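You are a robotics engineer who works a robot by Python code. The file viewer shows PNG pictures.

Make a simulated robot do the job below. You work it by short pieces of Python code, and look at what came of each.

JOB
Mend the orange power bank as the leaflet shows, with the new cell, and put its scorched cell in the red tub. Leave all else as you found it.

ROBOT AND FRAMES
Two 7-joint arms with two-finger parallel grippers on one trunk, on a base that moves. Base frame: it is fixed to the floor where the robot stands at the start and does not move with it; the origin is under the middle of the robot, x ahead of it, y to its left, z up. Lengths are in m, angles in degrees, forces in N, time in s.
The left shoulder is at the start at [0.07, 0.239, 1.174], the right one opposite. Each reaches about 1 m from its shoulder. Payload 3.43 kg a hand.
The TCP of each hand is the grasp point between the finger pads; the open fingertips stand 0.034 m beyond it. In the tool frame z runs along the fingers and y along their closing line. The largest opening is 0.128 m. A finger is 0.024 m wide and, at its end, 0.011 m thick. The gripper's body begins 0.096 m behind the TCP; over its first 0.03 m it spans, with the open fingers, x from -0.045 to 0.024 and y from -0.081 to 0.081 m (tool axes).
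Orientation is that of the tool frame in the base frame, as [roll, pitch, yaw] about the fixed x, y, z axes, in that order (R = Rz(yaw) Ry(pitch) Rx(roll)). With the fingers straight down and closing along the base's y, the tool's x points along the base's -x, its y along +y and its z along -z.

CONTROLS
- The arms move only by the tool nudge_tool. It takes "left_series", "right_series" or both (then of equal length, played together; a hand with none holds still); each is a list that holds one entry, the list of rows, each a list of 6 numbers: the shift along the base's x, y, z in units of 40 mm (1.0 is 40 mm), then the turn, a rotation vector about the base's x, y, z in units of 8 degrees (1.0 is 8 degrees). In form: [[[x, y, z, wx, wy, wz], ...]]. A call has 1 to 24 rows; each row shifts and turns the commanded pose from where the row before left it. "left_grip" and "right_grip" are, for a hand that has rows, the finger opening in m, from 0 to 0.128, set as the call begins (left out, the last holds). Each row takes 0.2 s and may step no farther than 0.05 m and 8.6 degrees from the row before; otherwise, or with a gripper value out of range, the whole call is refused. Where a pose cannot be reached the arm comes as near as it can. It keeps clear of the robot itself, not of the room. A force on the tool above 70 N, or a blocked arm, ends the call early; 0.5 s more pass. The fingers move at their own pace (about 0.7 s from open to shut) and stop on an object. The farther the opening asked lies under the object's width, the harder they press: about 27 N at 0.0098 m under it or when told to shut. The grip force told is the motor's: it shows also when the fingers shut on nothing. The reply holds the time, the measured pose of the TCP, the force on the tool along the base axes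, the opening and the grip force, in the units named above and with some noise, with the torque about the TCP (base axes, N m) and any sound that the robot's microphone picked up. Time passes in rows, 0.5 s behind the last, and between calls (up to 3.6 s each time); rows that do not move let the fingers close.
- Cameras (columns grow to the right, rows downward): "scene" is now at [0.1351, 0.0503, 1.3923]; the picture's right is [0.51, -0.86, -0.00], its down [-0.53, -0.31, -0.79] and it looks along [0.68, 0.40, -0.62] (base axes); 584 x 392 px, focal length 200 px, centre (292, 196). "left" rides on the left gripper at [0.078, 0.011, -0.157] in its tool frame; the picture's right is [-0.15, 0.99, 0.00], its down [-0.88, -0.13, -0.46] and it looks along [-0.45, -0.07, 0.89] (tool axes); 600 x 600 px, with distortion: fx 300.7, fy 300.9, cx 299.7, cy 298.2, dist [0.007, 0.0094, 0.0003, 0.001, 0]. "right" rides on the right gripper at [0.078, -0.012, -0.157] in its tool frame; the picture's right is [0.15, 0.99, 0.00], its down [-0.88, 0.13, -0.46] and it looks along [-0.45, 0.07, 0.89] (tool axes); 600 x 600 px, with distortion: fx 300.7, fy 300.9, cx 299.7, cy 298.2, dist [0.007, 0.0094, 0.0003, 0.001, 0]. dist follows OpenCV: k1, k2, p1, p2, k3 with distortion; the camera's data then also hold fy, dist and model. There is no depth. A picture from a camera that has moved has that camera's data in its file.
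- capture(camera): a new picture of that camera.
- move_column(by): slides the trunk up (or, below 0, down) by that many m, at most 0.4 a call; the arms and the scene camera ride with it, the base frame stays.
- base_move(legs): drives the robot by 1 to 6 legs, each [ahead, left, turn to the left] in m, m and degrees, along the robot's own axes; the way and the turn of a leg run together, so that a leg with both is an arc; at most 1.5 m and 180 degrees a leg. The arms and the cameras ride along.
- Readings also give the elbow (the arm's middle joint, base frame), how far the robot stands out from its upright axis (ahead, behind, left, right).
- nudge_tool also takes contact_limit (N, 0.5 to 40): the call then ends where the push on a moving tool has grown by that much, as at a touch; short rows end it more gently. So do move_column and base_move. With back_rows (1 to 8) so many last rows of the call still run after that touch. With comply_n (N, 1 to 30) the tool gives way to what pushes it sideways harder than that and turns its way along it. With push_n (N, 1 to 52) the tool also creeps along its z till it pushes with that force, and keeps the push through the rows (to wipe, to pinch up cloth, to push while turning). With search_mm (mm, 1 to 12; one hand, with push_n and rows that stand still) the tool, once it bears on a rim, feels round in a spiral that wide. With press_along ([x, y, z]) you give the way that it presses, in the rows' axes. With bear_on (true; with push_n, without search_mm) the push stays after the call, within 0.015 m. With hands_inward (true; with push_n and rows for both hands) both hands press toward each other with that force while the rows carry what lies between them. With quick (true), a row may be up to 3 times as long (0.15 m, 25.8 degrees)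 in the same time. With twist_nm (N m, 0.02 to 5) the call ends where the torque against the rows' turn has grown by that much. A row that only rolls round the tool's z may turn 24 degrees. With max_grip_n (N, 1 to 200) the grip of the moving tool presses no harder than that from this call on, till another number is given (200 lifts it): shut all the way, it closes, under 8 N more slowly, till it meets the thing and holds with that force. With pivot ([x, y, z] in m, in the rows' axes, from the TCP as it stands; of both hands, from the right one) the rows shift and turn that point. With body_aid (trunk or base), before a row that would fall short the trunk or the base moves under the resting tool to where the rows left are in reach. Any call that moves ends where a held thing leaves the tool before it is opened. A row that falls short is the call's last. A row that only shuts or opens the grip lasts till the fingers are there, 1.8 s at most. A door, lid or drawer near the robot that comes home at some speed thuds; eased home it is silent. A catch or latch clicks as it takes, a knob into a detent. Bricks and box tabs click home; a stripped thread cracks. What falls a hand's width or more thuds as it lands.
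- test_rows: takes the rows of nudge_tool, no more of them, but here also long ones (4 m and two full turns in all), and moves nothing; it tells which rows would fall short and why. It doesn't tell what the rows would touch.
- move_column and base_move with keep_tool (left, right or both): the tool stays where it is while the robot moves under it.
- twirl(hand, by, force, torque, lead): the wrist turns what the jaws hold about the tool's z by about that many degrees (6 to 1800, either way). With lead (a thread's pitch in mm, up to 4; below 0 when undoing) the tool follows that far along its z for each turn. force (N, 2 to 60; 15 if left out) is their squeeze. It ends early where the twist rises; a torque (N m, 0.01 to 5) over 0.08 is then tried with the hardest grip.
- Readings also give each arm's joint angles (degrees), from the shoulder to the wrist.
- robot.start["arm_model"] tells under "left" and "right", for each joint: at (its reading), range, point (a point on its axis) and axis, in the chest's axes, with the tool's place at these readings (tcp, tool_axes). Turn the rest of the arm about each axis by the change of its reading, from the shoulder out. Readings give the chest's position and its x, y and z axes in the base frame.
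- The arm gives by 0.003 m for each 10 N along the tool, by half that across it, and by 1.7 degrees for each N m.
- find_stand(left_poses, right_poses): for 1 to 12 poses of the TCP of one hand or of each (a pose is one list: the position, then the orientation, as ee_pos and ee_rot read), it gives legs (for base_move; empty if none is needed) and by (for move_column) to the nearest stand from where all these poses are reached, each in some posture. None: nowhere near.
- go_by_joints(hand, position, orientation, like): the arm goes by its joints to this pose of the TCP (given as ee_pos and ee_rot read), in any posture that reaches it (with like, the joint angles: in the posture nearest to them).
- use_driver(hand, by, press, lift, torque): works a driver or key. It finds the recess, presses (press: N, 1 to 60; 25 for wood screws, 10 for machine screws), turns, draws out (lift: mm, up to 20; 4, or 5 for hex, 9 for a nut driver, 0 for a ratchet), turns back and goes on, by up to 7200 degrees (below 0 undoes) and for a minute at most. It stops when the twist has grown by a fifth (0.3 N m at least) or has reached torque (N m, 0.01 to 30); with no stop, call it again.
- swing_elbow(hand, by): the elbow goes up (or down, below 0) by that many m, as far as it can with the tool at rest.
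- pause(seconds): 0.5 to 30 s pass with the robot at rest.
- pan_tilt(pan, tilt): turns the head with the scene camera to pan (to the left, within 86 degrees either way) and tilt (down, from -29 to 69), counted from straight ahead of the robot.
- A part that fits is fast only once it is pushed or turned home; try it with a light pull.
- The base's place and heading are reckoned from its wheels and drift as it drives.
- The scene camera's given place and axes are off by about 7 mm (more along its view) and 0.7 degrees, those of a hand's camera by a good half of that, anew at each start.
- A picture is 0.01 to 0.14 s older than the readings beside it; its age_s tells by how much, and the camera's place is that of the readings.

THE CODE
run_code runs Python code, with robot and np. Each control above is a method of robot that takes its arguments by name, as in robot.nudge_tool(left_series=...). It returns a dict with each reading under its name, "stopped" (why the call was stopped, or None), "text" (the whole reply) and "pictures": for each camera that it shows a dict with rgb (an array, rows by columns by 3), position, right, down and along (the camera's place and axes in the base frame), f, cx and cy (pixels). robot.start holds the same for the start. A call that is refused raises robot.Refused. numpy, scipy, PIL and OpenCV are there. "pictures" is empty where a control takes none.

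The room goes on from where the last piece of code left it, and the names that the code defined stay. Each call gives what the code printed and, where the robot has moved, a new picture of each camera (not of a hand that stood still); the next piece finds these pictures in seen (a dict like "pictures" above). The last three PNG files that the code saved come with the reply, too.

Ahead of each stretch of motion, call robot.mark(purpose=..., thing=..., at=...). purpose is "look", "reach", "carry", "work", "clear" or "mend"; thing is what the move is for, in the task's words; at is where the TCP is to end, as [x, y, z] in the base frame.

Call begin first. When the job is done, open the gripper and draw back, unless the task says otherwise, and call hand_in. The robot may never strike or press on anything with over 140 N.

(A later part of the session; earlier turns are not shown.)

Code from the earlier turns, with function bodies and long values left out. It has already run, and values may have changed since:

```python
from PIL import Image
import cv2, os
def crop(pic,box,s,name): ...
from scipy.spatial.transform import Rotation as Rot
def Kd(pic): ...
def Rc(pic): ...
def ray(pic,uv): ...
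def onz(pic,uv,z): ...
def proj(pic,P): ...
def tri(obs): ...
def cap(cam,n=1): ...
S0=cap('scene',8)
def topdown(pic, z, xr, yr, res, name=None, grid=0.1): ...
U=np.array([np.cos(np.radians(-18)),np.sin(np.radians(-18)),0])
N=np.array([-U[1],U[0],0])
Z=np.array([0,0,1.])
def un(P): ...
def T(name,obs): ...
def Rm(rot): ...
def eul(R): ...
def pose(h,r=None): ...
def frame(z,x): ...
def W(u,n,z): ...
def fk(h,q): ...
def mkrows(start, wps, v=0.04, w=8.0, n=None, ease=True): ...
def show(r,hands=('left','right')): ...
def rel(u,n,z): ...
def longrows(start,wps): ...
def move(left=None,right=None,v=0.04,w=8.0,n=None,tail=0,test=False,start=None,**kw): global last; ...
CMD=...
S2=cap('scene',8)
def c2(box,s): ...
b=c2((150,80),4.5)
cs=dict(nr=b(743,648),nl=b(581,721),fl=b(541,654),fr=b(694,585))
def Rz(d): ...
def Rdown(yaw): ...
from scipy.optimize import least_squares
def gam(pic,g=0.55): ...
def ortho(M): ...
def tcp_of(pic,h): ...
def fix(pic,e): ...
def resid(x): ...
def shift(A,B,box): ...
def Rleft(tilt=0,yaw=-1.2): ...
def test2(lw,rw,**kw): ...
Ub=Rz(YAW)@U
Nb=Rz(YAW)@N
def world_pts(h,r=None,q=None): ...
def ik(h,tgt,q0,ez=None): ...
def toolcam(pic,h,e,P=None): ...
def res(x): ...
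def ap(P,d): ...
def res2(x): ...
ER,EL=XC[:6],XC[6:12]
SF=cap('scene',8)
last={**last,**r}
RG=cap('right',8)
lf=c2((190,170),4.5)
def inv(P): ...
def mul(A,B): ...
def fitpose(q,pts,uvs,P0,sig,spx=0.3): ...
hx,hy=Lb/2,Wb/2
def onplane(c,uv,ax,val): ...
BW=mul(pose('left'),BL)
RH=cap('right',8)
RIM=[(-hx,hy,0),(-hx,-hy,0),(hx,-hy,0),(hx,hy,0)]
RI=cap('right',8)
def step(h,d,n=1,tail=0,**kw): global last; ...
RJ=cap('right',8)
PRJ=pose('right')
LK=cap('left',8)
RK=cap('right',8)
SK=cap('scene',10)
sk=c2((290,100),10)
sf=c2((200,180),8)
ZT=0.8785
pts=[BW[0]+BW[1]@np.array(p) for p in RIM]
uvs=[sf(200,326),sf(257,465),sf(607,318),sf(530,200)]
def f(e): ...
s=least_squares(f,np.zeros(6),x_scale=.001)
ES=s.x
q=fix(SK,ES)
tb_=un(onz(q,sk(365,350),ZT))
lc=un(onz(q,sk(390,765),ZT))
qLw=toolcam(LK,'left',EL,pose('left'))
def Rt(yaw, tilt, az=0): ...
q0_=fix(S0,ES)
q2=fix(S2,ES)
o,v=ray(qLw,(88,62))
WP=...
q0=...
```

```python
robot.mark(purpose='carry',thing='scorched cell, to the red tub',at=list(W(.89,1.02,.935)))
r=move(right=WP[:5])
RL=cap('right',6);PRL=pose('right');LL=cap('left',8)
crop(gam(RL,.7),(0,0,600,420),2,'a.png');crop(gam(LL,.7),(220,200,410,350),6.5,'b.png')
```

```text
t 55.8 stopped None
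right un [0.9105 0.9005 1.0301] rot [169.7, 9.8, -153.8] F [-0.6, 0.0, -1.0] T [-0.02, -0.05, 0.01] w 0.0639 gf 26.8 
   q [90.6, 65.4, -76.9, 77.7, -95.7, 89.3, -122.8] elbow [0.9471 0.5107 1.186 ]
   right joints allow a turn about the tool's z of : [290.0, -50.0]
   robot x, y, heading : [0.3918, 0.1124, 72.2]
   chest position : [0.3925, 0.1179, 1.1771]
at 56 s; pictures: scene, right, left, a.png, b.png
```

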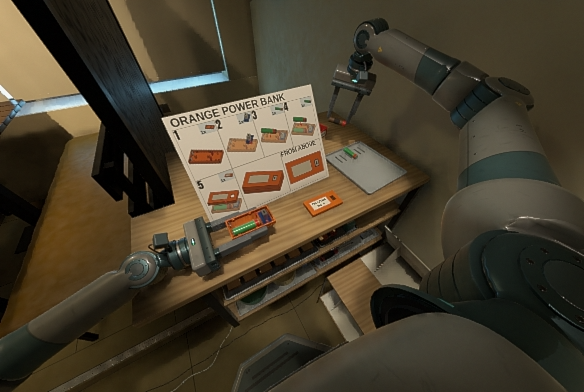

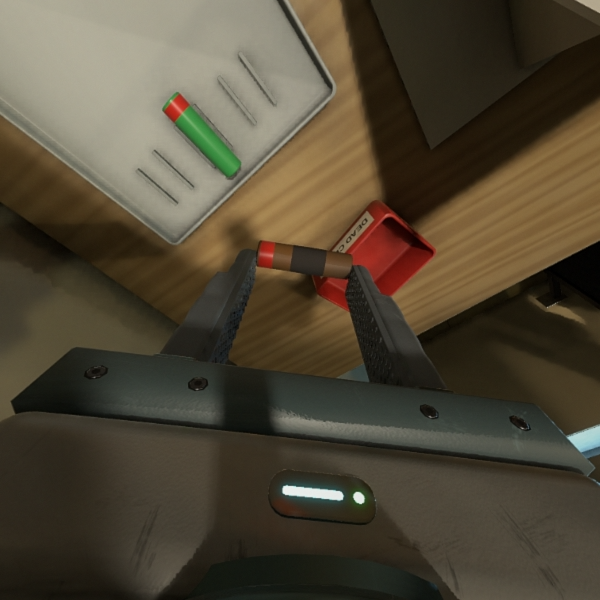

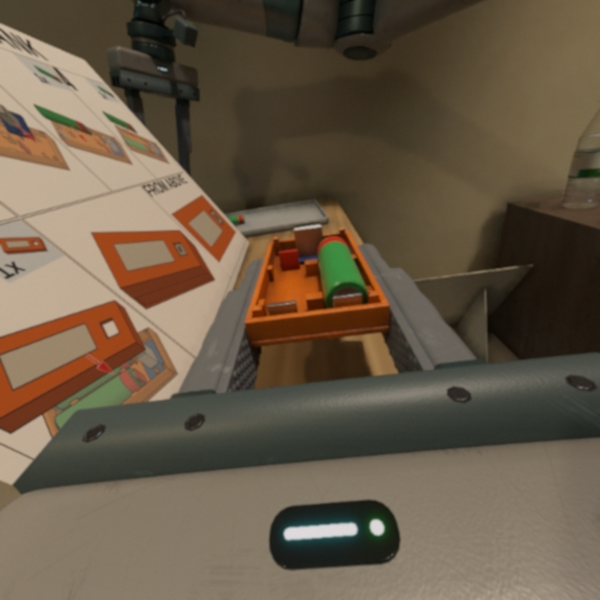

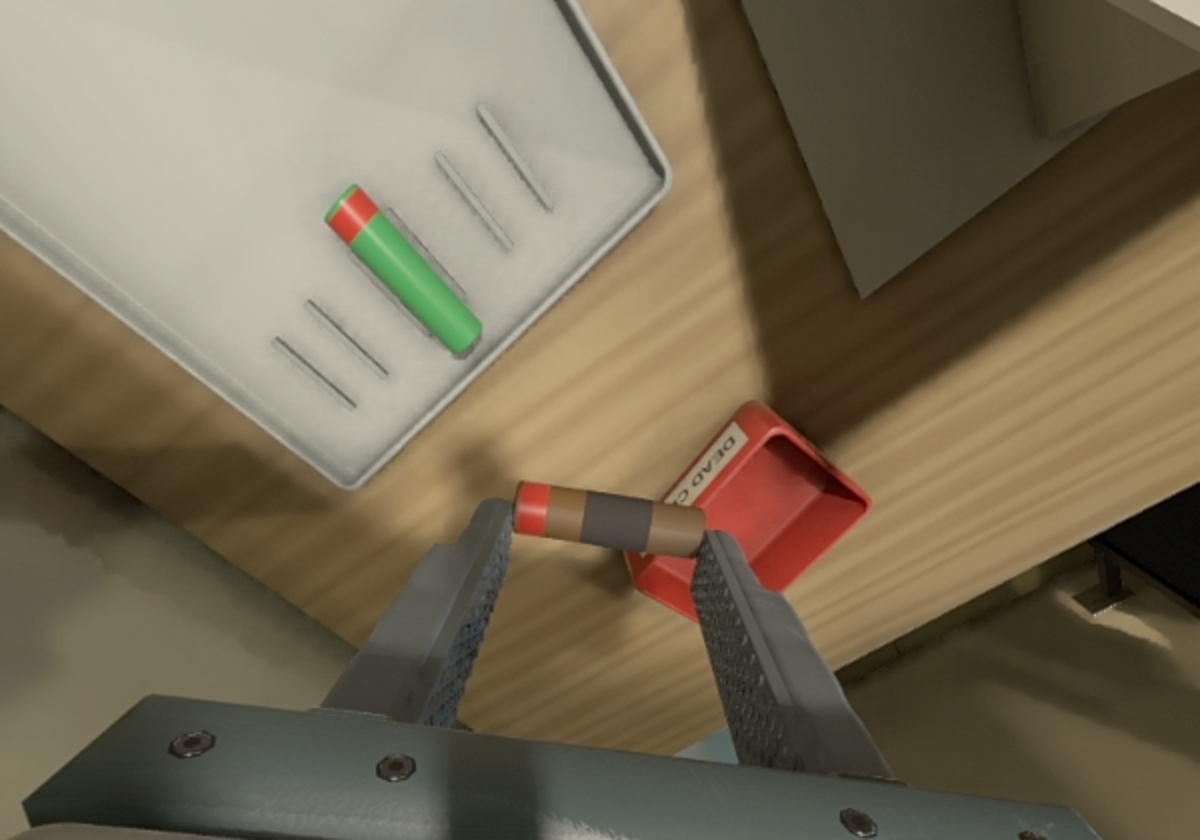

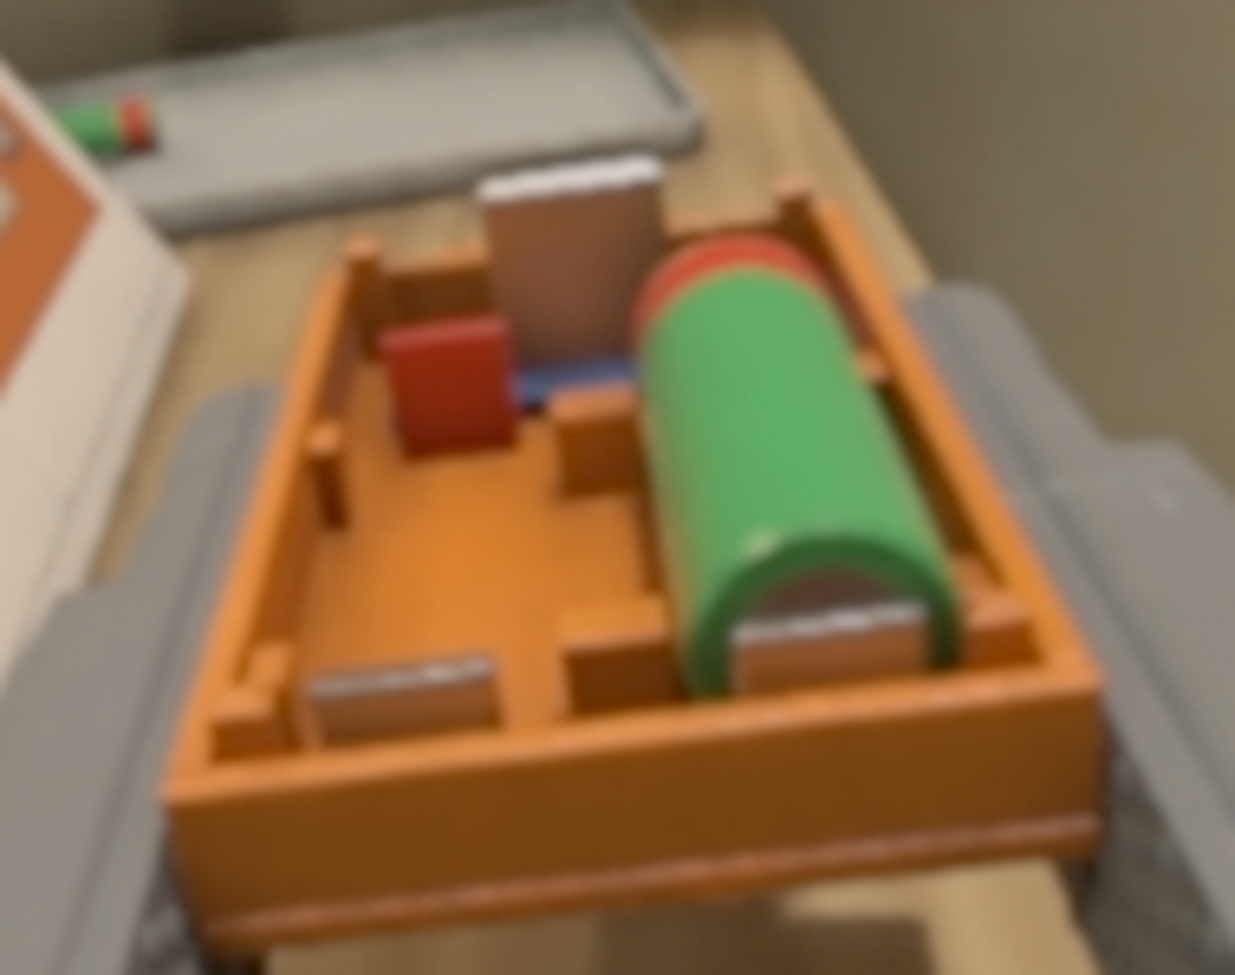

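```python
def tdun(pic,z,ur,nr,res,name=None,grid=0.02):
    us=np.arange(ur[0],ur[1],res); ns=np.arange(nr[1],nr[0],-res)
    X,Y=np.meshgrid(us,ns); P=X.reshape(-1,1)*U+Y.reshape(-1,1)*N+z*Z
    m=proj(pic,P).reshape(len(ns),len(us),2).astype(np.float32)
    im=cv2.remap(np.ascontiguousarray(pic['rgb']),m[...,0],m[...,1],cv2.INTER_CUBIC)
    for g in np.arange(np.ceil(ur[0]/grid-1e-6)*grid,ur[1],grid):
        u=int(round((g-ur[0])/res)); cv2.putText(im,'%.2f'%g,(u-14,12),0,0.4,(0,0,255),1)
        for h in np.arange(np.ceil(nr[0]/grid-1e-6)*grid,nr[1],grid):
            v=int(round((nr[1]-h)/res)); cv2.drawMarker(im,(u,v),(0,0,255),cv2.MARKER_CROSS,5,1);cv2.putText(im,'%.2f'%h,(2,v+4),0,0.4,(0,0,255),1)
    if name: Image.fromarray(im).save(name)
    return im
qw=toolcam(gam(RL,.7),'right',ER,PRL)
print(un(tcp_of(RL,'right')[0]))
tdun(qw,0.913,(.80,.98),(.94,1.10),0.0002,'a.png')
tdun(qw,ZT+.011,(.80,1.03),(.74,.90),0.0002,'b.png')
crop(qw,(300,190,450,320),7,'c.png')
```

```text
[0.9098 0.901  1.0302]
at 56 s; pictures: a.png, b.png, c.png
```

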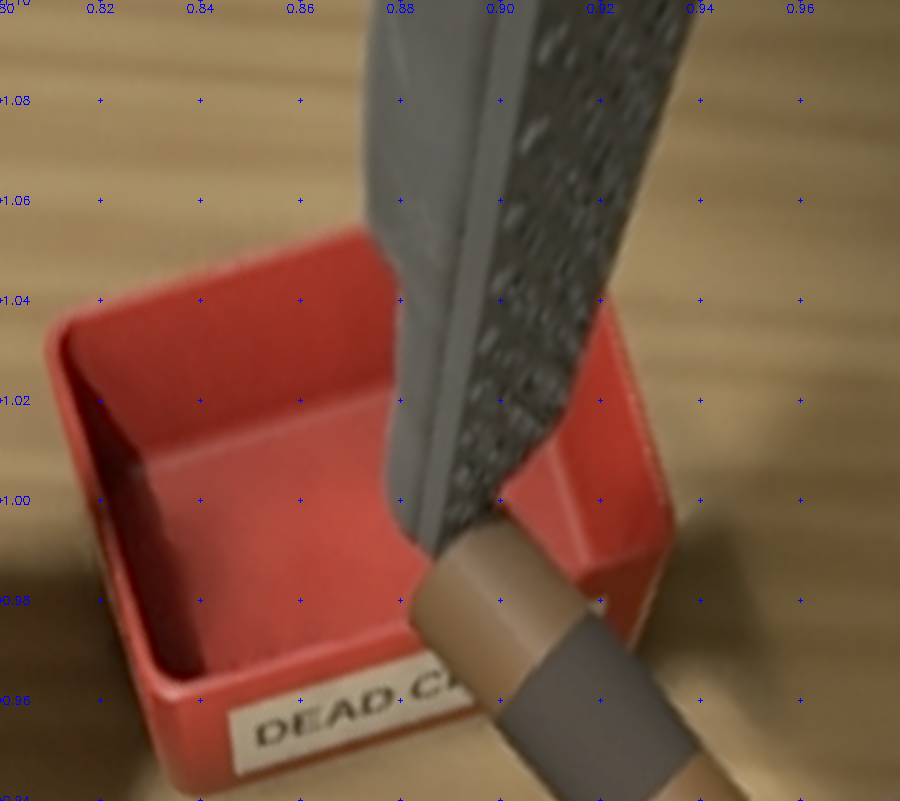

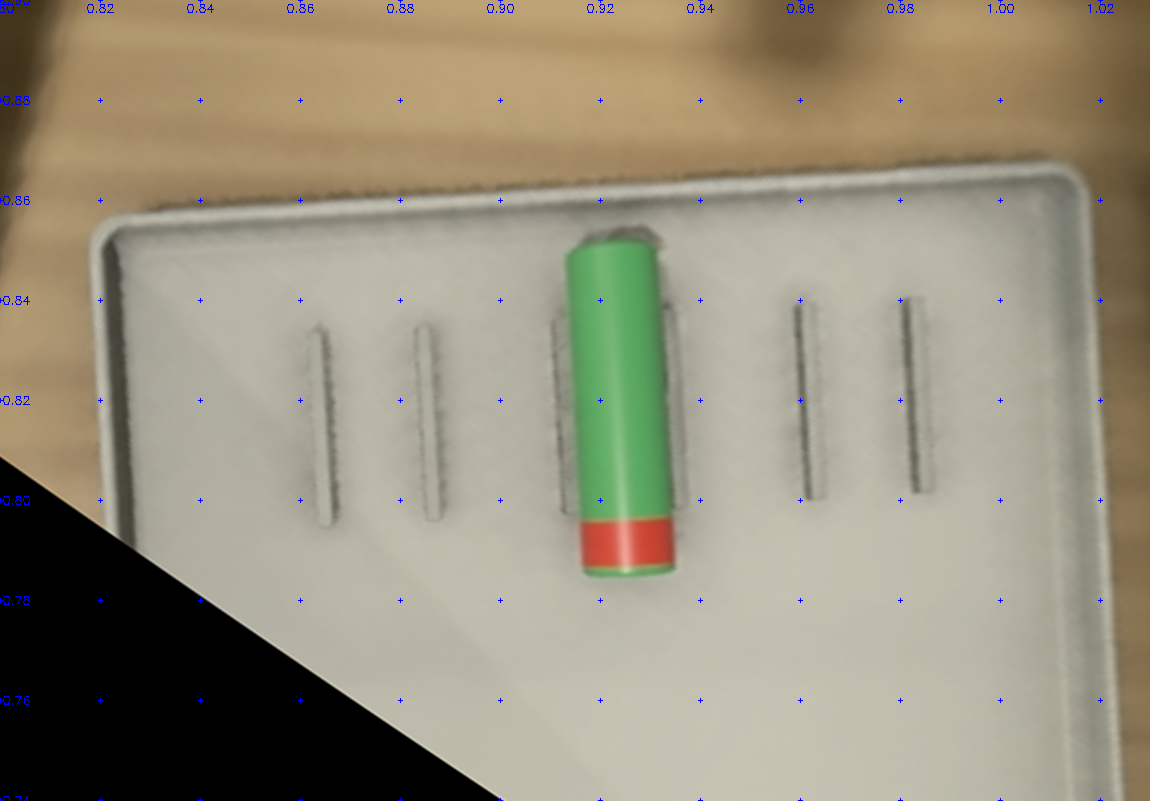

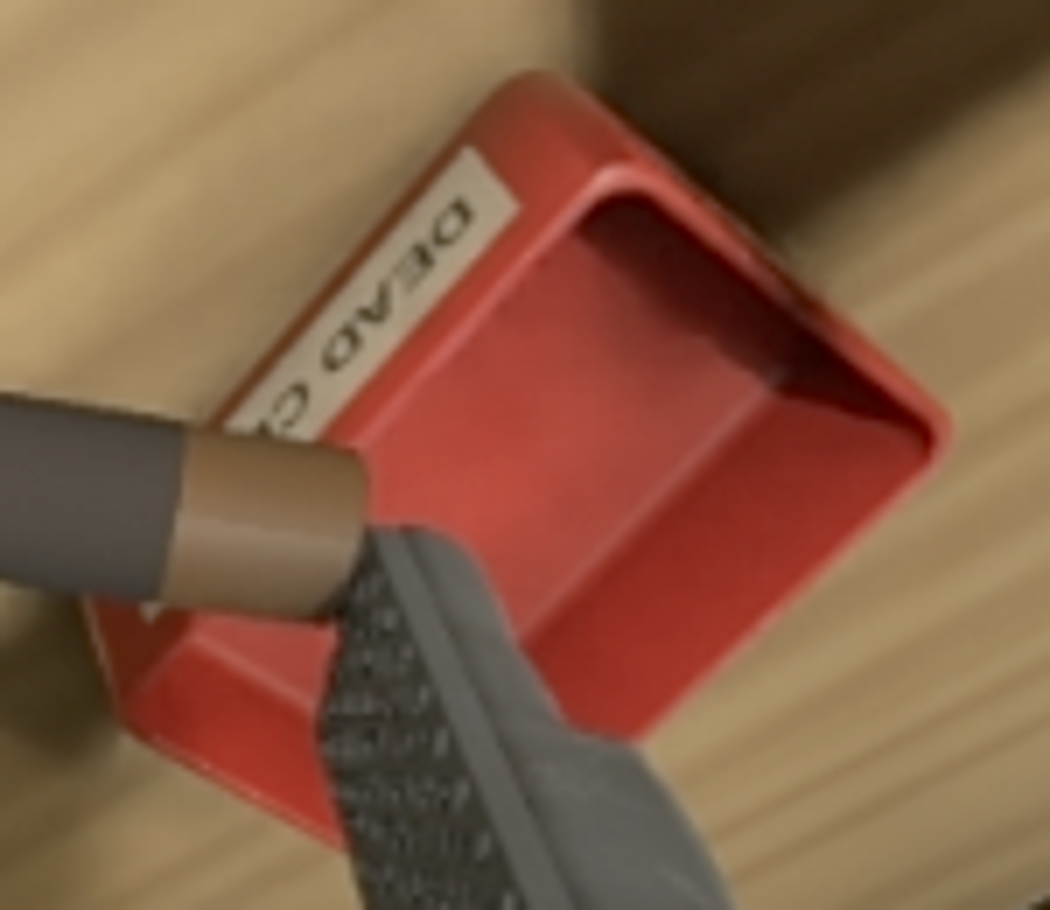

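```python
TUB=W(.8725,1.0125,0)
def tubpose(yaw,tilt,az,ztip):
    R=Rt(yaw,tilt,az);return (TUB+Z*ztip+N*0.004-R@np.array([0,0,.034]),R)
for yaw,tilt,az in((16,20,16),(8,20,10),(0,20,10),(0,18,0),(-5,20,10),(-8,18,10)):
    wps=[tubpose(yaw,tilt,az,.95),tubpose(yaw,tilt,az,.90)]
    q1,el=ik('right',wps[1],np.array(last['right_joint angles']))
    print(yaw,tilt,az,q1.round(0),robot.test_rows(right_series=[longrows(CMD['right'],wps)])['text'][:110])
```

```text
16 20 16 [  82.   52.  -77.   57.  -94.   73. -192.] right hand would fall short: row 1, 2 (row 1: joint 7 at its end (1 is at the shoulder); short by 0.031 m and 
8 20 10 [  82.   53.  -78.   60.  -96.   73. -181.] right hand would fall short: row 1, 2 (row 1: joint 7 at its end (1 is at the shoulder); short by 0.017 m and 
0 20 10 [  82.   53.  -78.   60.  -96.   73. -173.] right hand would fall short: row 2 (row 2: joint 7 at its end (1 is at the shoulder); short by 0.025 m and 1.0
0 18 0 [  83.   51.  -80.   60.  -99.   74. -171.] every row is in reach
-5 20 10 [  82.   53.  -78.   60.  -96.   73. -168.] every row is in reach
-8 18 10 [  83.   51.  -78.   57.  -96.   75. -166.] every row is in reach
at 56 s; pictures: scene
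```

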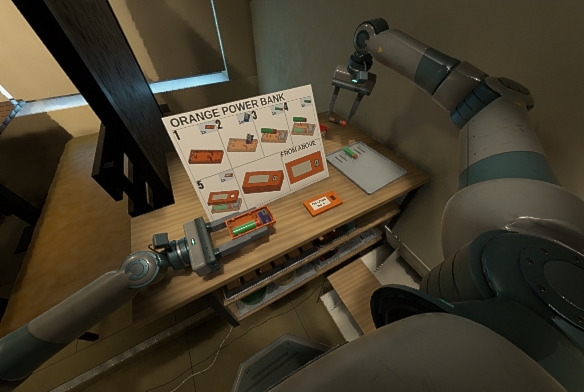

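```python
H=tubpose(-6,20,8,.94)
r=move(right=[(W(.895,.975,1.01),Rt(-20,19,5)),H],v=0.03)
RM=cap('right',6);PRM=pose('right')
qw2=toolcam(gam(RM,.7),'right',ER,PRM)
tdun(qw2,0.913,(.79,.97),(.93,1.09),0.0002,'a.png')
print('tips',[un(PRM[0]+PRM[1]@np.array([x_,y_,.034])) for x_ in(-.012,.012) for y_ in(-.046,.046)])
```

```text
t 57.5 stopped None
right un [0.8747 1.0054 0.9706] rot [175.0, 19.4, -115.0] F [0.2, 0.6, -0.8] T [-0.02, 0.0, 0.04] w 0.0639 gf 27.1 
   q [85.3, 53.5, -77.0, 61.5, -96.9, 76.5, -166.2] elbow [0.8964 0.5836 1.1604]
   right joints allow a turn about the tool's z of : [340.0, 0.0]
   robot x, y, heading : [0.3918, 0.1124, 72.2]
   chest position : [0.3923, 0.1182, 1.1771]
tips [array([0.9202, 1.0239, 0.9389]), array([0.8289, 1.0324, 0.9464]), array([0.9174, 1.0014, 0.9309]), array([0.8261, 1.01  , 0.9384])]
at 57 s; pictures: scene, right, left, a.png
```

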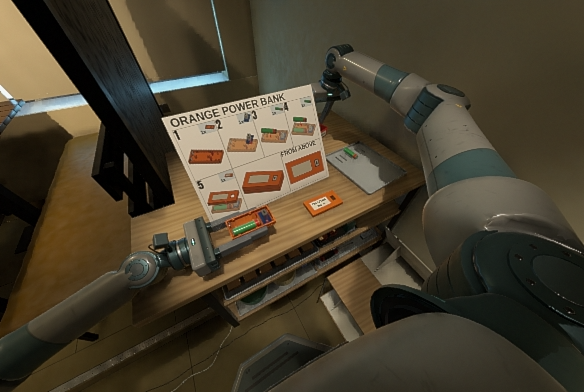

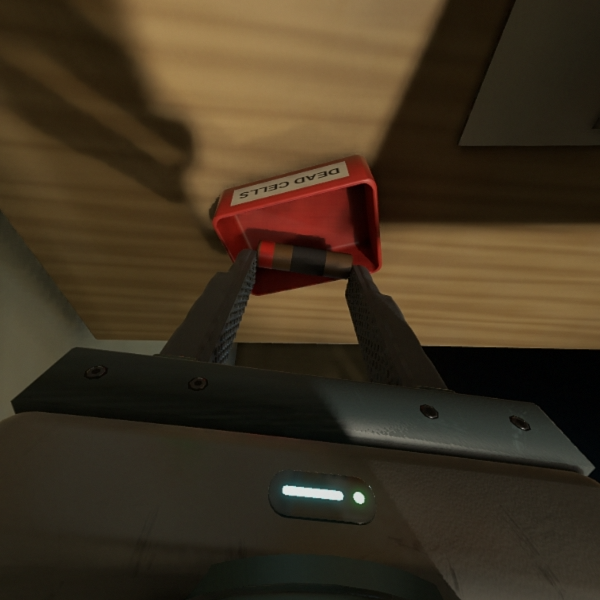

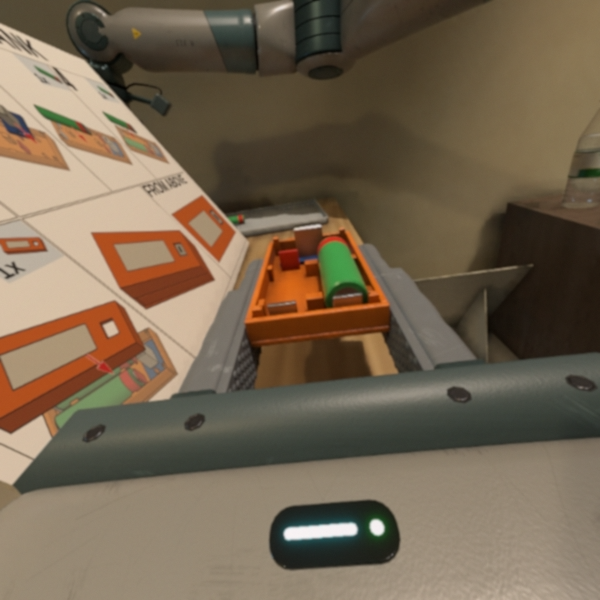

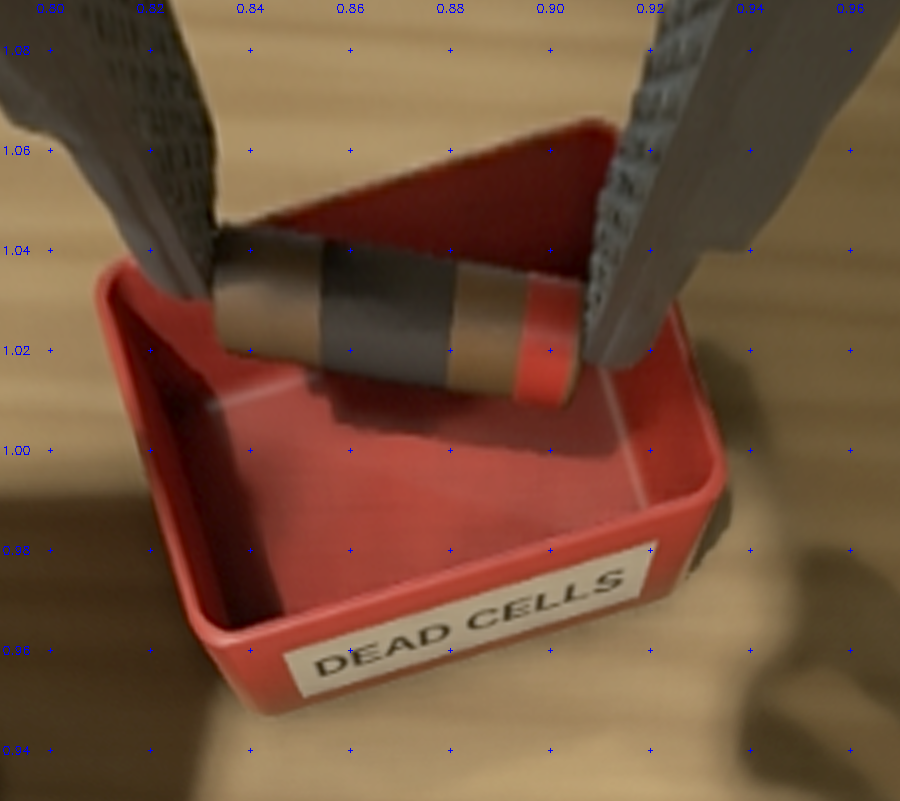

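```python
D=(H[0]+W(-.0007,-.002,-.037),H[1])
robot.mark(purpose='carry',thing='scorched cell, to the red tub',at=list(D[0]))
r=move(right=[D],v=0.007,contact_limit=3)
if not r['stopped']:
    r=step('right',[0,0,0],right_grip=0.070)
RN=cap('right',6)
crop(gam(RN,.6),(170,140,430,340),5,'a.png')
```

```text
t 60.0 stopped None
right un [0.8738 1.0026 0.9363] rot [174.8, 19.4, -115.0] F [0.3, 1.5, 1.2] T [0.0, -0.05, 0.02] w 0.0639 gf 27.2 
   q [83.0, 54.1, -79.4, 62.4, -96.1, 72.1, -165.6] elbow [0.9001 0.5804 1.1496]
   right joints allow a turn about the tool's z of : [340.0, 0.0]
   robot x, y, heading : [0.3918, 0.1124, 72.2]
   chest position : [0.3922, 0.1182, 1.1773]
t 60.9 stopped None
right un [0.8736 1.0022 0.9342] rot [174.8, 19.4, -115.0] F [0.1, 0.0, 0.3] T [-0.01, 0.0, -0.01] w 0.0703 gf 0.0 
   q [83.0, 54.1, -79.3, 62.2, -96.0, 72.1, -165.8] elbow [0.9001 0.5804 1.1496]
   left_mean force : [-0.23, 0.19, -0.94]
   right_mean force : [-0.06, 0.33, 0.16]
   right joints allow a turn about the tool's z of : [340.0, 0.0]
   robot x, y, heading : [0.3918, 0.1124, 72.2]
   chest position : [0.3923, 0.1182, 1.1772]
at 61 s; pictures: scene, right, left, a.png
```

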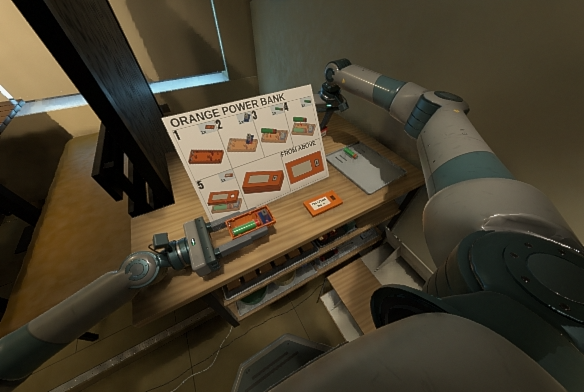

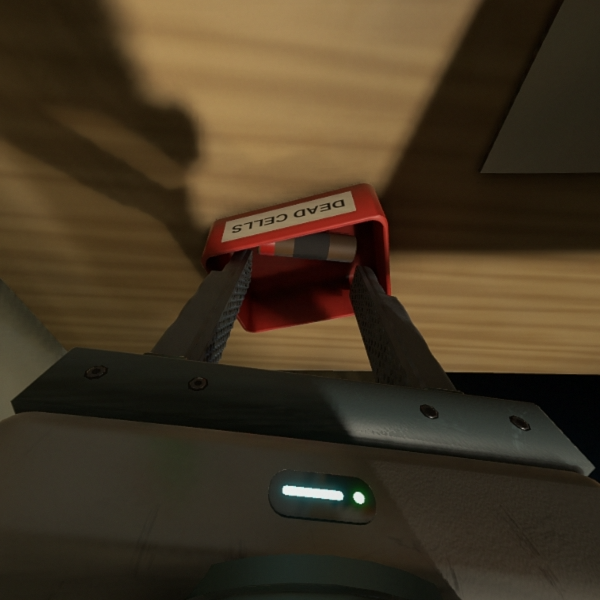

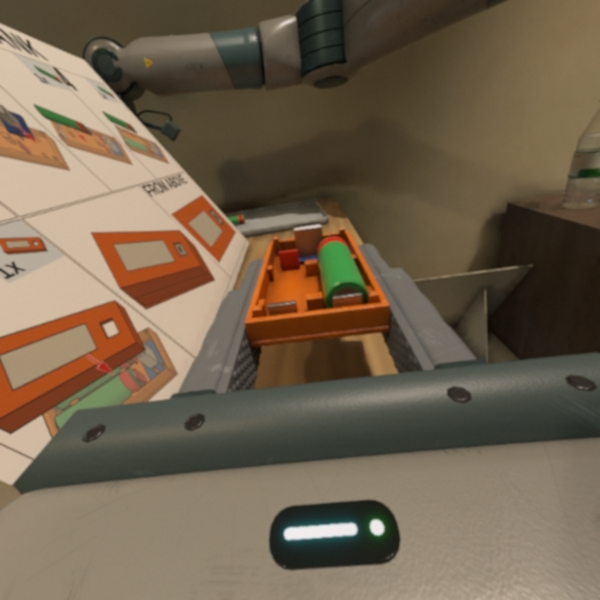

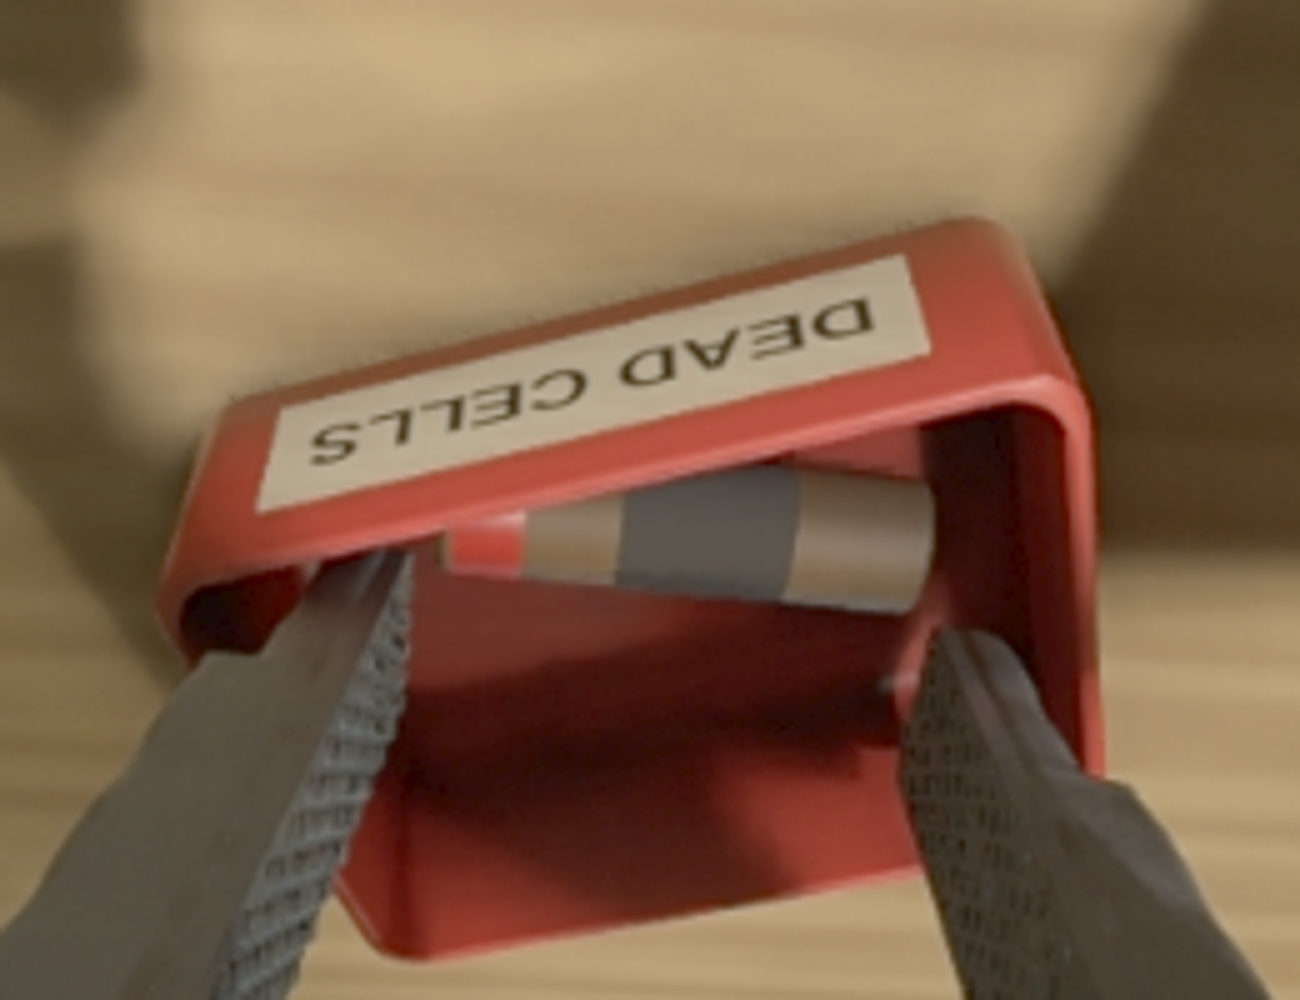

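```python
Rn=Rdown(-86.9)
NH=W(.932,.8184,.942)
robot.mark(purpose='reach',thing='new cell',at=list(NH-Z*0.013))
wps=[(D[0]+Z*0.04,D[1]),(W(.895,.965,1.0),Rt(-25,16,5)),(W(.928,.86,.99),Rt(-72,3,0)),(NH+Z*0.015,Rn),(NH,Rn)]
if move(right=wps,test=True).startswith('every'):
    r=move(right=wps,v=0.03)
    RO=cap('right',8);PRO=pose('right')
    crop(gam(RO,.8),(225,205,385,315),8,'a.png');crop(gam(RL,.8),(225,205,385,315),8,'b.png');crop(gam(RL,.8),(150,80,260,190),8,'c.png')
```

```text
13 every row is in reach
t 64.4 stopped None
right un [0.9334 0.8193 0.942 ] rot [-180.0, 0.1, 165.1] F [0.1, 0.1, -1.0] T [-0.03, -0.04, 0.0] w 0.0703 gf 0.1 
   q [83.3, 70.3, -79.7, 81.5, -93.0, 93.3, -81.7] elbow [0.9647 0.4782 1.1603]
   right joints allow a turn about the tool's z of : [250.0, -90.0]
   robot x, y, heading : [0.3918, 0.1125, 72.2]
   chest position : [0.3924, 0.1176, 1.1772]
at 64 s; pictures: scene, right, a.png, b.png, c.png
```

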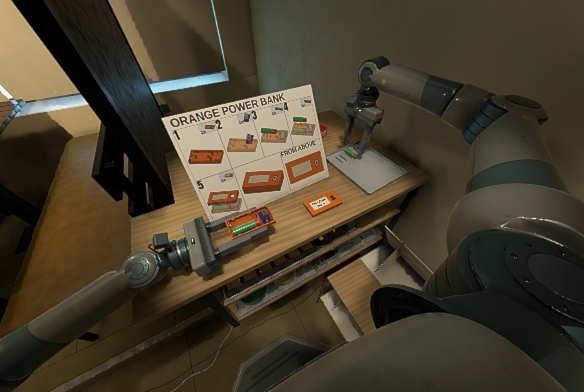

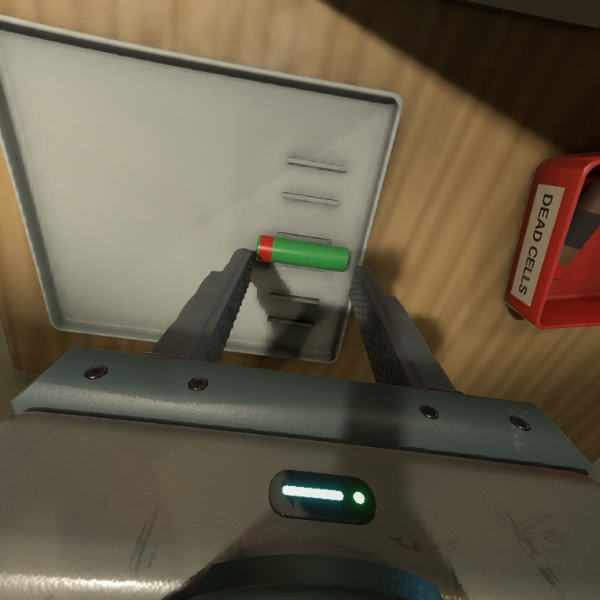

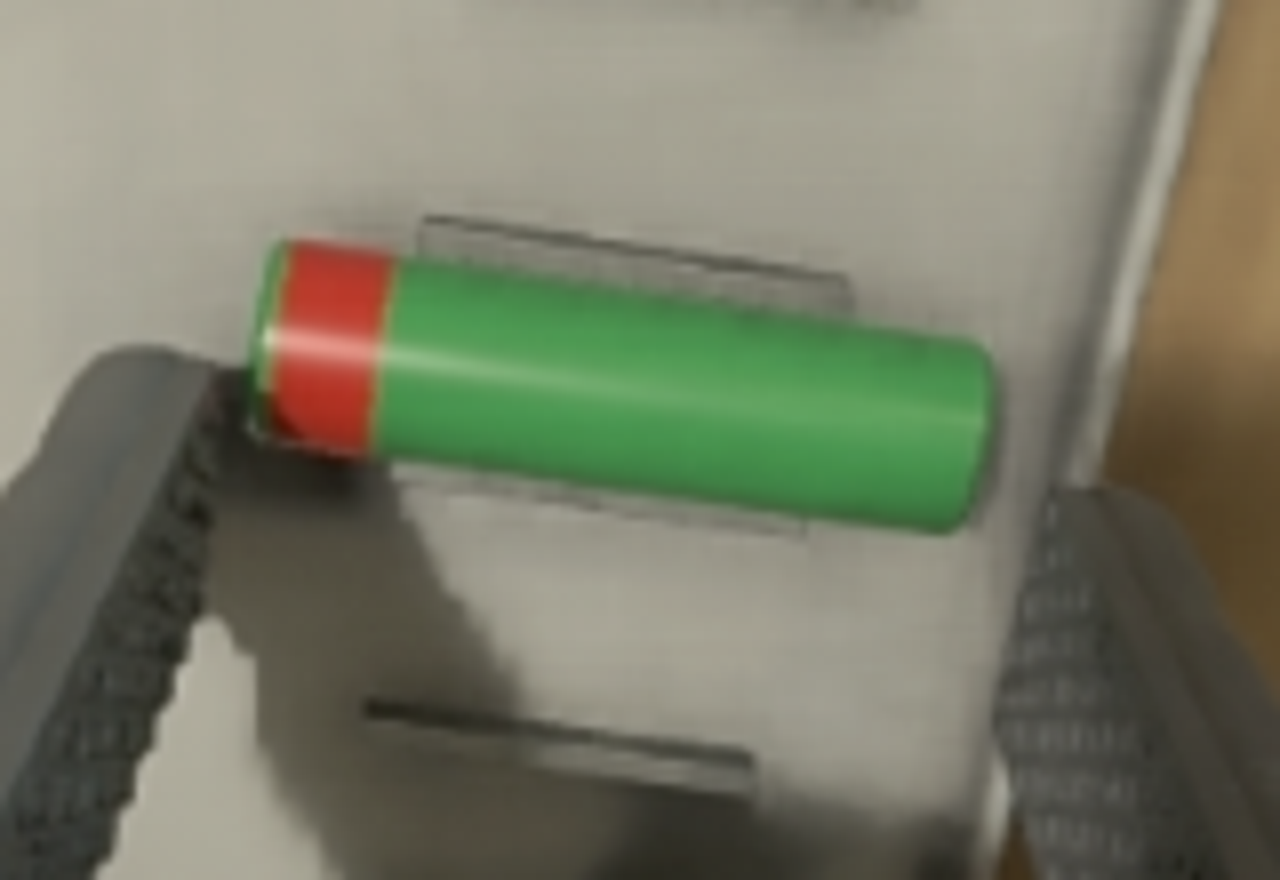

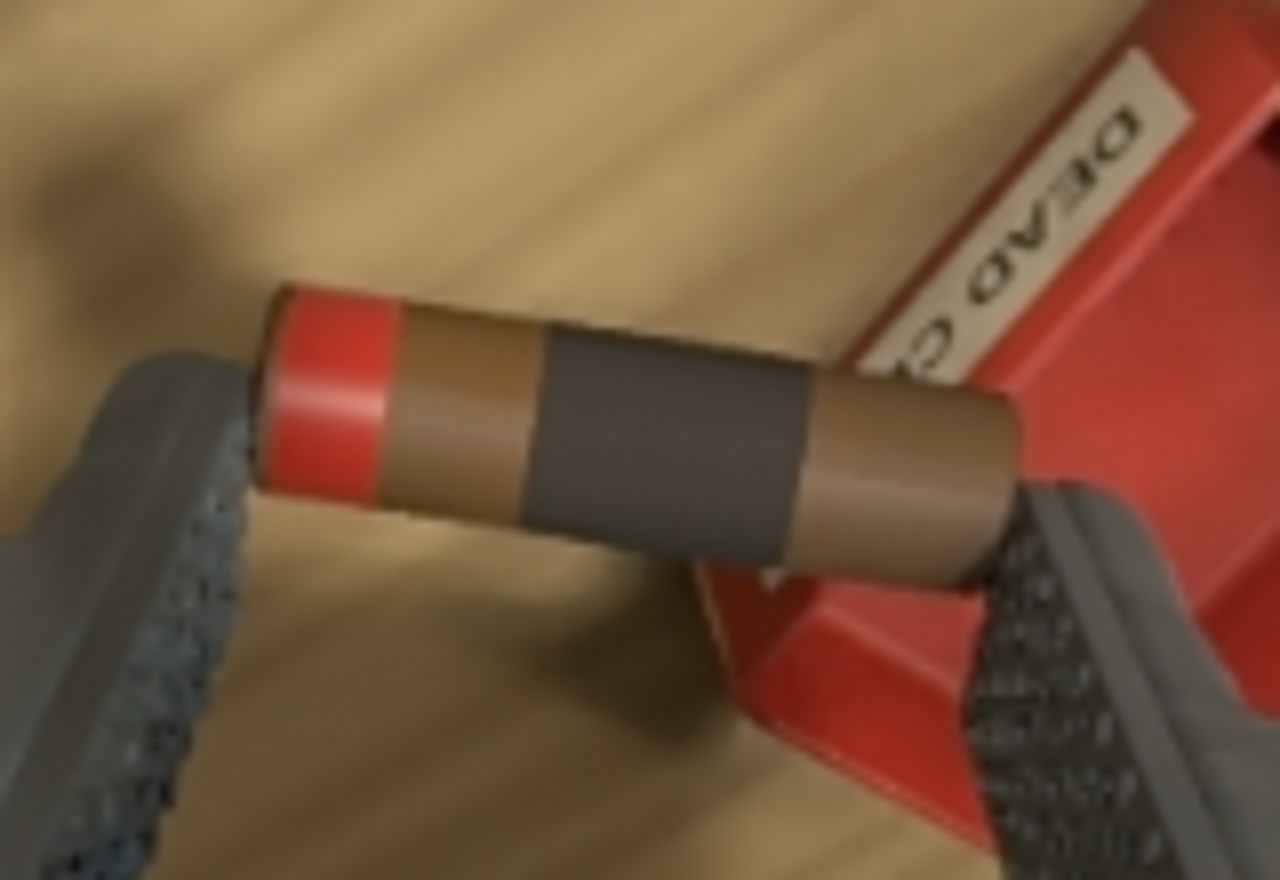

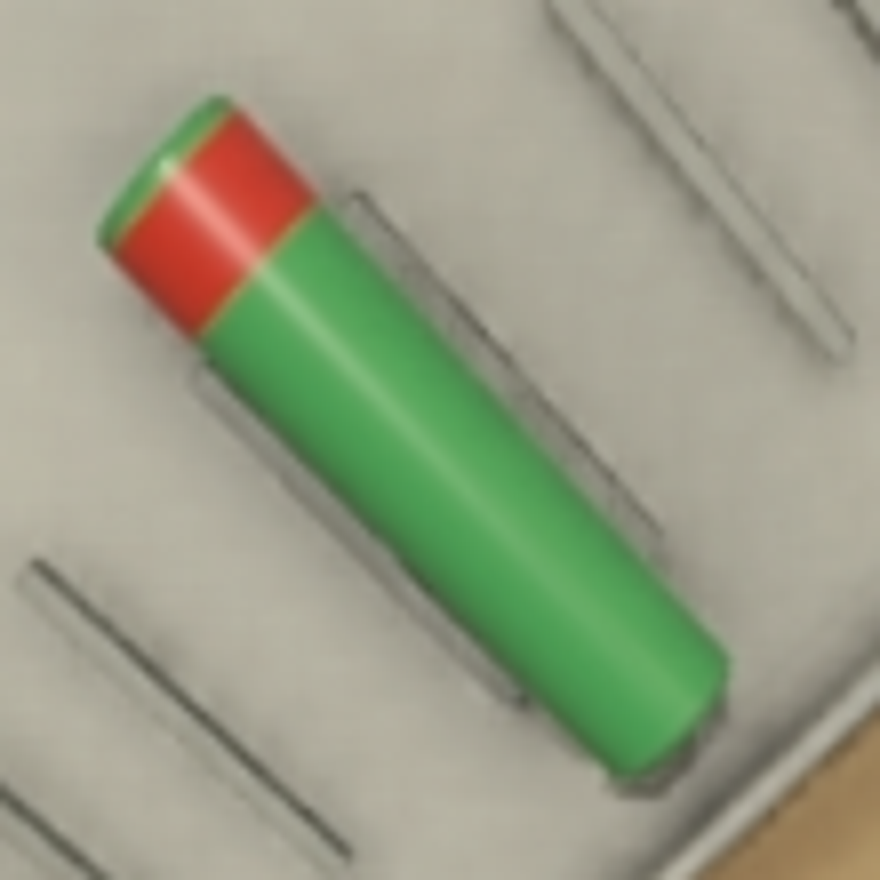

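```python
from scipy.ndimage import map_coordinates
ro=c2((225,205),8);rl=c2((150,80),8)
qO=toolcam(RO,'right',ER,PRO);qLl=toolcam(RL,'right',ER,PRL)
T('band side 1',[(qO,ro(394,256)),(qLl,rl(319,201))]);T('band side 2',[(qO,ro(368,458)),(qLl,rl(197,339))])
T('rib',[(qO,ro(425,217)),(qLl,rl(360,192))]);T('rib',[(qO,ro(846,276)),(qLl,rl(663,537))]);T('rib',[(qO,ro(366,708)),(qLl,rl(35,562))])
print(un(tcp_of(RO,'right')[0]))
def sil(q,c,ax,Lc=.065,rc=.009):
    ax=ax/np.linalg.norm(ax);e1=np.cross(ax,[0.3,0.2,1]);e1/=np.linalg.norm(e1);e2=np.cross(ax,e1)
    th=np.linspace(0,2*np.pi,60,endpoint=False)[:,None];ring=np.cos(th)*e1+np.sin(th)*e2
    P=np.vstack([c+ax*s_*(Lc/2-b_)+ring*(rc-.0005+b_) for s_ in(-1,1) for b_ in(0,.0005)])
    return cv2.convexHull(proj(q,P).astype(np.float32))[:,0]
def edgepts(pic,h,n=90,rng=2.5):
    h=np.vstack([h,h[:1]]);s=np.r_[0,np.cumsum(np.linalg.norm(np.diff(h,axis=0),axis=1))];out=[];cen=h.mean(0)
    im=pic['rgb'].astype(float)
    for t in np.linspace(0,s[-1],n,endpoint=False):
        at=lambda t:np.array([np.interp(t%s[-1],s,h[:,k]) for k in(0,1)])
        p=at(t);d=at(t+1)-at(t-1);nn=np.array([d[1],-d[0]]);nn/=np.linalg.norm(nn)
        ts=np.arange(-rng,rng+.01,.1);X=p+ts[:,None]*nn
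        v=np.stack([map_coordinates(im[...,k],X[:,::-1].T,order=3,prefilter=False) for k in range(3)],1)
        g=np.linalg.norm(np.gradient(v,axis=0),axis=1);i=g.argmax()
        if 2<i<len(ts)-3 and g[i]>1.2: out.append(X[i])
    return np.array(out)
def fitcell(pic,c0,Lc=.065):
    q=toolcam(pic,'right',ER);x=np.r_[c0,0,.009]
    for it in range(3):
        E=edgepts(pic,sil(q,x[:3],np.array([x[3],1,0]),Lc,x[4]),rng=(4,2.5,2)[it])
        def f(x):
            h=sil(q,x[:3],np.array([x[3],1,0]),Lc,x[4]);return np.array([cv2.pointPolygonTest(h,(float(p[0]),float(p[1])),True) for p in E])
        s=least_squares(lambda d:f(x+(d-1)*.01),np.ones(5),diff_step=2e-3,loss='soft_l1',f_scale=.3);x=x+(s.x-1)*.01
    print('cell in tool',x[:3]*1000,'yaw',np.degrees(x[3]),'r',x[4]*1000,len(E),np.std(s.fun));return x
xn=fitcell(RO,[.009,0,.048]);xo=fitcell(RL,[.008,0,.0385]);xg=fitcell(RJ,[.0345,0,.0385]);xo2=fitcell(RI,[.008,0,.0385])
```

```text
band side 1 [1.115  0.4747 0.9025] un [0.9137 0.796  0.9025] [array([0.1, 0. ]), array([-0.1, -0.1])]
band side 2 [1.1293 0.4711 0.9113] un [0.9285 0.797  0.9113] [array([0.1, 0. ]), array([-0.1, -0.1])]
rib [1.113  0.4772 0.8982] un [0.9111 0.7977 0.8982] [array([-0.1, -0. ]), array([0.1, 0.1])]
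rib [1.1237 0.5132 0.8926] un [0.9101 0.8353 0.8926] [array([ 0.6, -0. ]), array([-0.4, -0.3])]
rib [1.1606 0.4643 0.8933] un [0.9604 0.8002 0.8933] [array([0.1, 0. ]), array([-0.1, -0.1])]
[0.9329 0.8186 0.9425]
cell in tool [ 7.8231 -1.2713 53.1578] yaw 0.050979283270433676 r 9.211033020774556 87 0.44900062307268324
cell in tool [ 5.7284  0.5932 45.5189] yaw -0.40490033950793936 r 9.451864368985037 81 0.37182853738298455
cell in tool [36.4186 -0.606  31.1831] yaw -0.045101471119784124 r 8.666330914377104 79 0.4818932791706654
cell in tool [ 6.3542  0.8588 39.48  ] yaw -0.3836048004337704 r 10.457621922100598 86 0.4633413443768966
at 64 s; pictures: none, as the robot has not moved
```

```python
def ridge(pic,q,c,ax,up):
    # colour edges along the line of the cell that faces the camera
    ts=np.arange(-.040,.040,.00005);im=pic['rgb'].astype(float);acc=0
    v=np.array(q['position'])-c;v-=ax*(v@ax);v/=np.linalg.norm(v);s_=np.cross(ax,v)
    for an in np.radians([-35,-25,25,35]):
        X=proj(q,c+.009*(v*np.cos(an)+s_*np.sin(an))+ts[:,None]*ax)
        acc=acc+np.stack([map_coordinates(im[...,k],X[:,::-1].T,order=3) for k in range(3)],1)/4
    g=acc[:,1]-acc[:,0];m=len(ts)//2;lev=np.median(g[m-200:m+400])
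    i=m
    while g[i]>0:i-=1
    lo=g[i-80];th=(lo+g[i+80])/2;i=m
    while g[i]>th:i-=1
    j=m
    while g[j]>lev*0.4:j+=1
    return round(ts[i]*1000,2),round(ts[j]*1000,2),round((ts[j]-ts[i])*1000,2)
Y=np.array([0,1.,0])
for nm,pic,c in(('good J',RJ,[.0345,0,.0383]),('good I',RI,[.0345,0,.0377]),('good H',RH,[.0325,0,.0485]),('good K',RK,[.035,0,.057]),('good G',RG,[.0277,-.002,.0624]),('new',RO,[.009,0,.052]),('new',RO,[.0105,0,.046])):
    print(nm,c,ridge(pic,toolcam(pic,'right',ER),np.array(c),Y,None))
for z in(.889,.896):print('new in RL',z,ridge(RL,qLl,onz(qLl,proj(qLl,W(.924,.818,.8895))[0],z),-(Rz(-86.9)@U),None))
# tray rim corners from two views
for z in(.885,.89,.895):
    print(z,[np.linalg.norm(onz(q,p1,z)-onz(q,p2,z)) for q,p1,p2 in((qLl,(239.5,52.5),(137.5,169.5)),(qO,(286.5,158.5),(267.5,318.5)))])
crop(gam(LL,.8),(215,195,275,255),16,'a.png')
qLw=toolcam(LL,'left',EL,pose('left'))
for P in(W(.9257,.786,.8985),W(.9257,.786,.8805),W(.772,.757,.8785),W(.823,.77,.8785),W(.823,.77,.8895)):print((proj(qLw,P)[0]+.5-[215,195])*16)
```

```text
good J [0.0345, 0, 0.0383] (np.float64(-21.05), np.float64(31.8), np.float64(52.85))
good I [0.0345, 0, 0.0377] (np.float64(-20.95), np.float64(31.75), np.float64(52.7))
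good H [0.0325, 0, 0.0485] (np.float64(-21.5), np.float64(31.8), np.float64(53.3))
good K [0.035, 0, 0.057] (np.float64(-20.8), np.float64(31.95), np.float64(52.75))
good G [0.0277, -0.002, 0.0624] (np.float64(-21.85), np.float64(31.3), np.float64(53.15))
new [0.009, 0, 0.052] (np.float64(-22.8), np.float64(31.05), np.float64(53.85))
new [0.0105, 0, 0.046] (np.float64(-22.5), np.float64(29.8), np.float64(52.3))
new in RL 0.889 (np.float64(-21.75), np.float64(32.45), np.float64(54.2))
new in RL 0.896 (np.float64(-21.2), np.float64(31.6), np.float64(52.8))
0.885 [np.float64(0.12129220573284388), np.float64(0.12227934287696095)]
0.89 [np.float64(0.11915767182989667), np.float64(0.11944752040500113)]
0.895 [np.float64(0.11702313792694971), np.float64(0.11661569793304156)]
[467.7214 346.5457]
[499.4228 483.4289]
[568.7527 826.5482]
[513.912 703.694]
[491.5352 608.5467]
at 64 s; pictures: a.png
```

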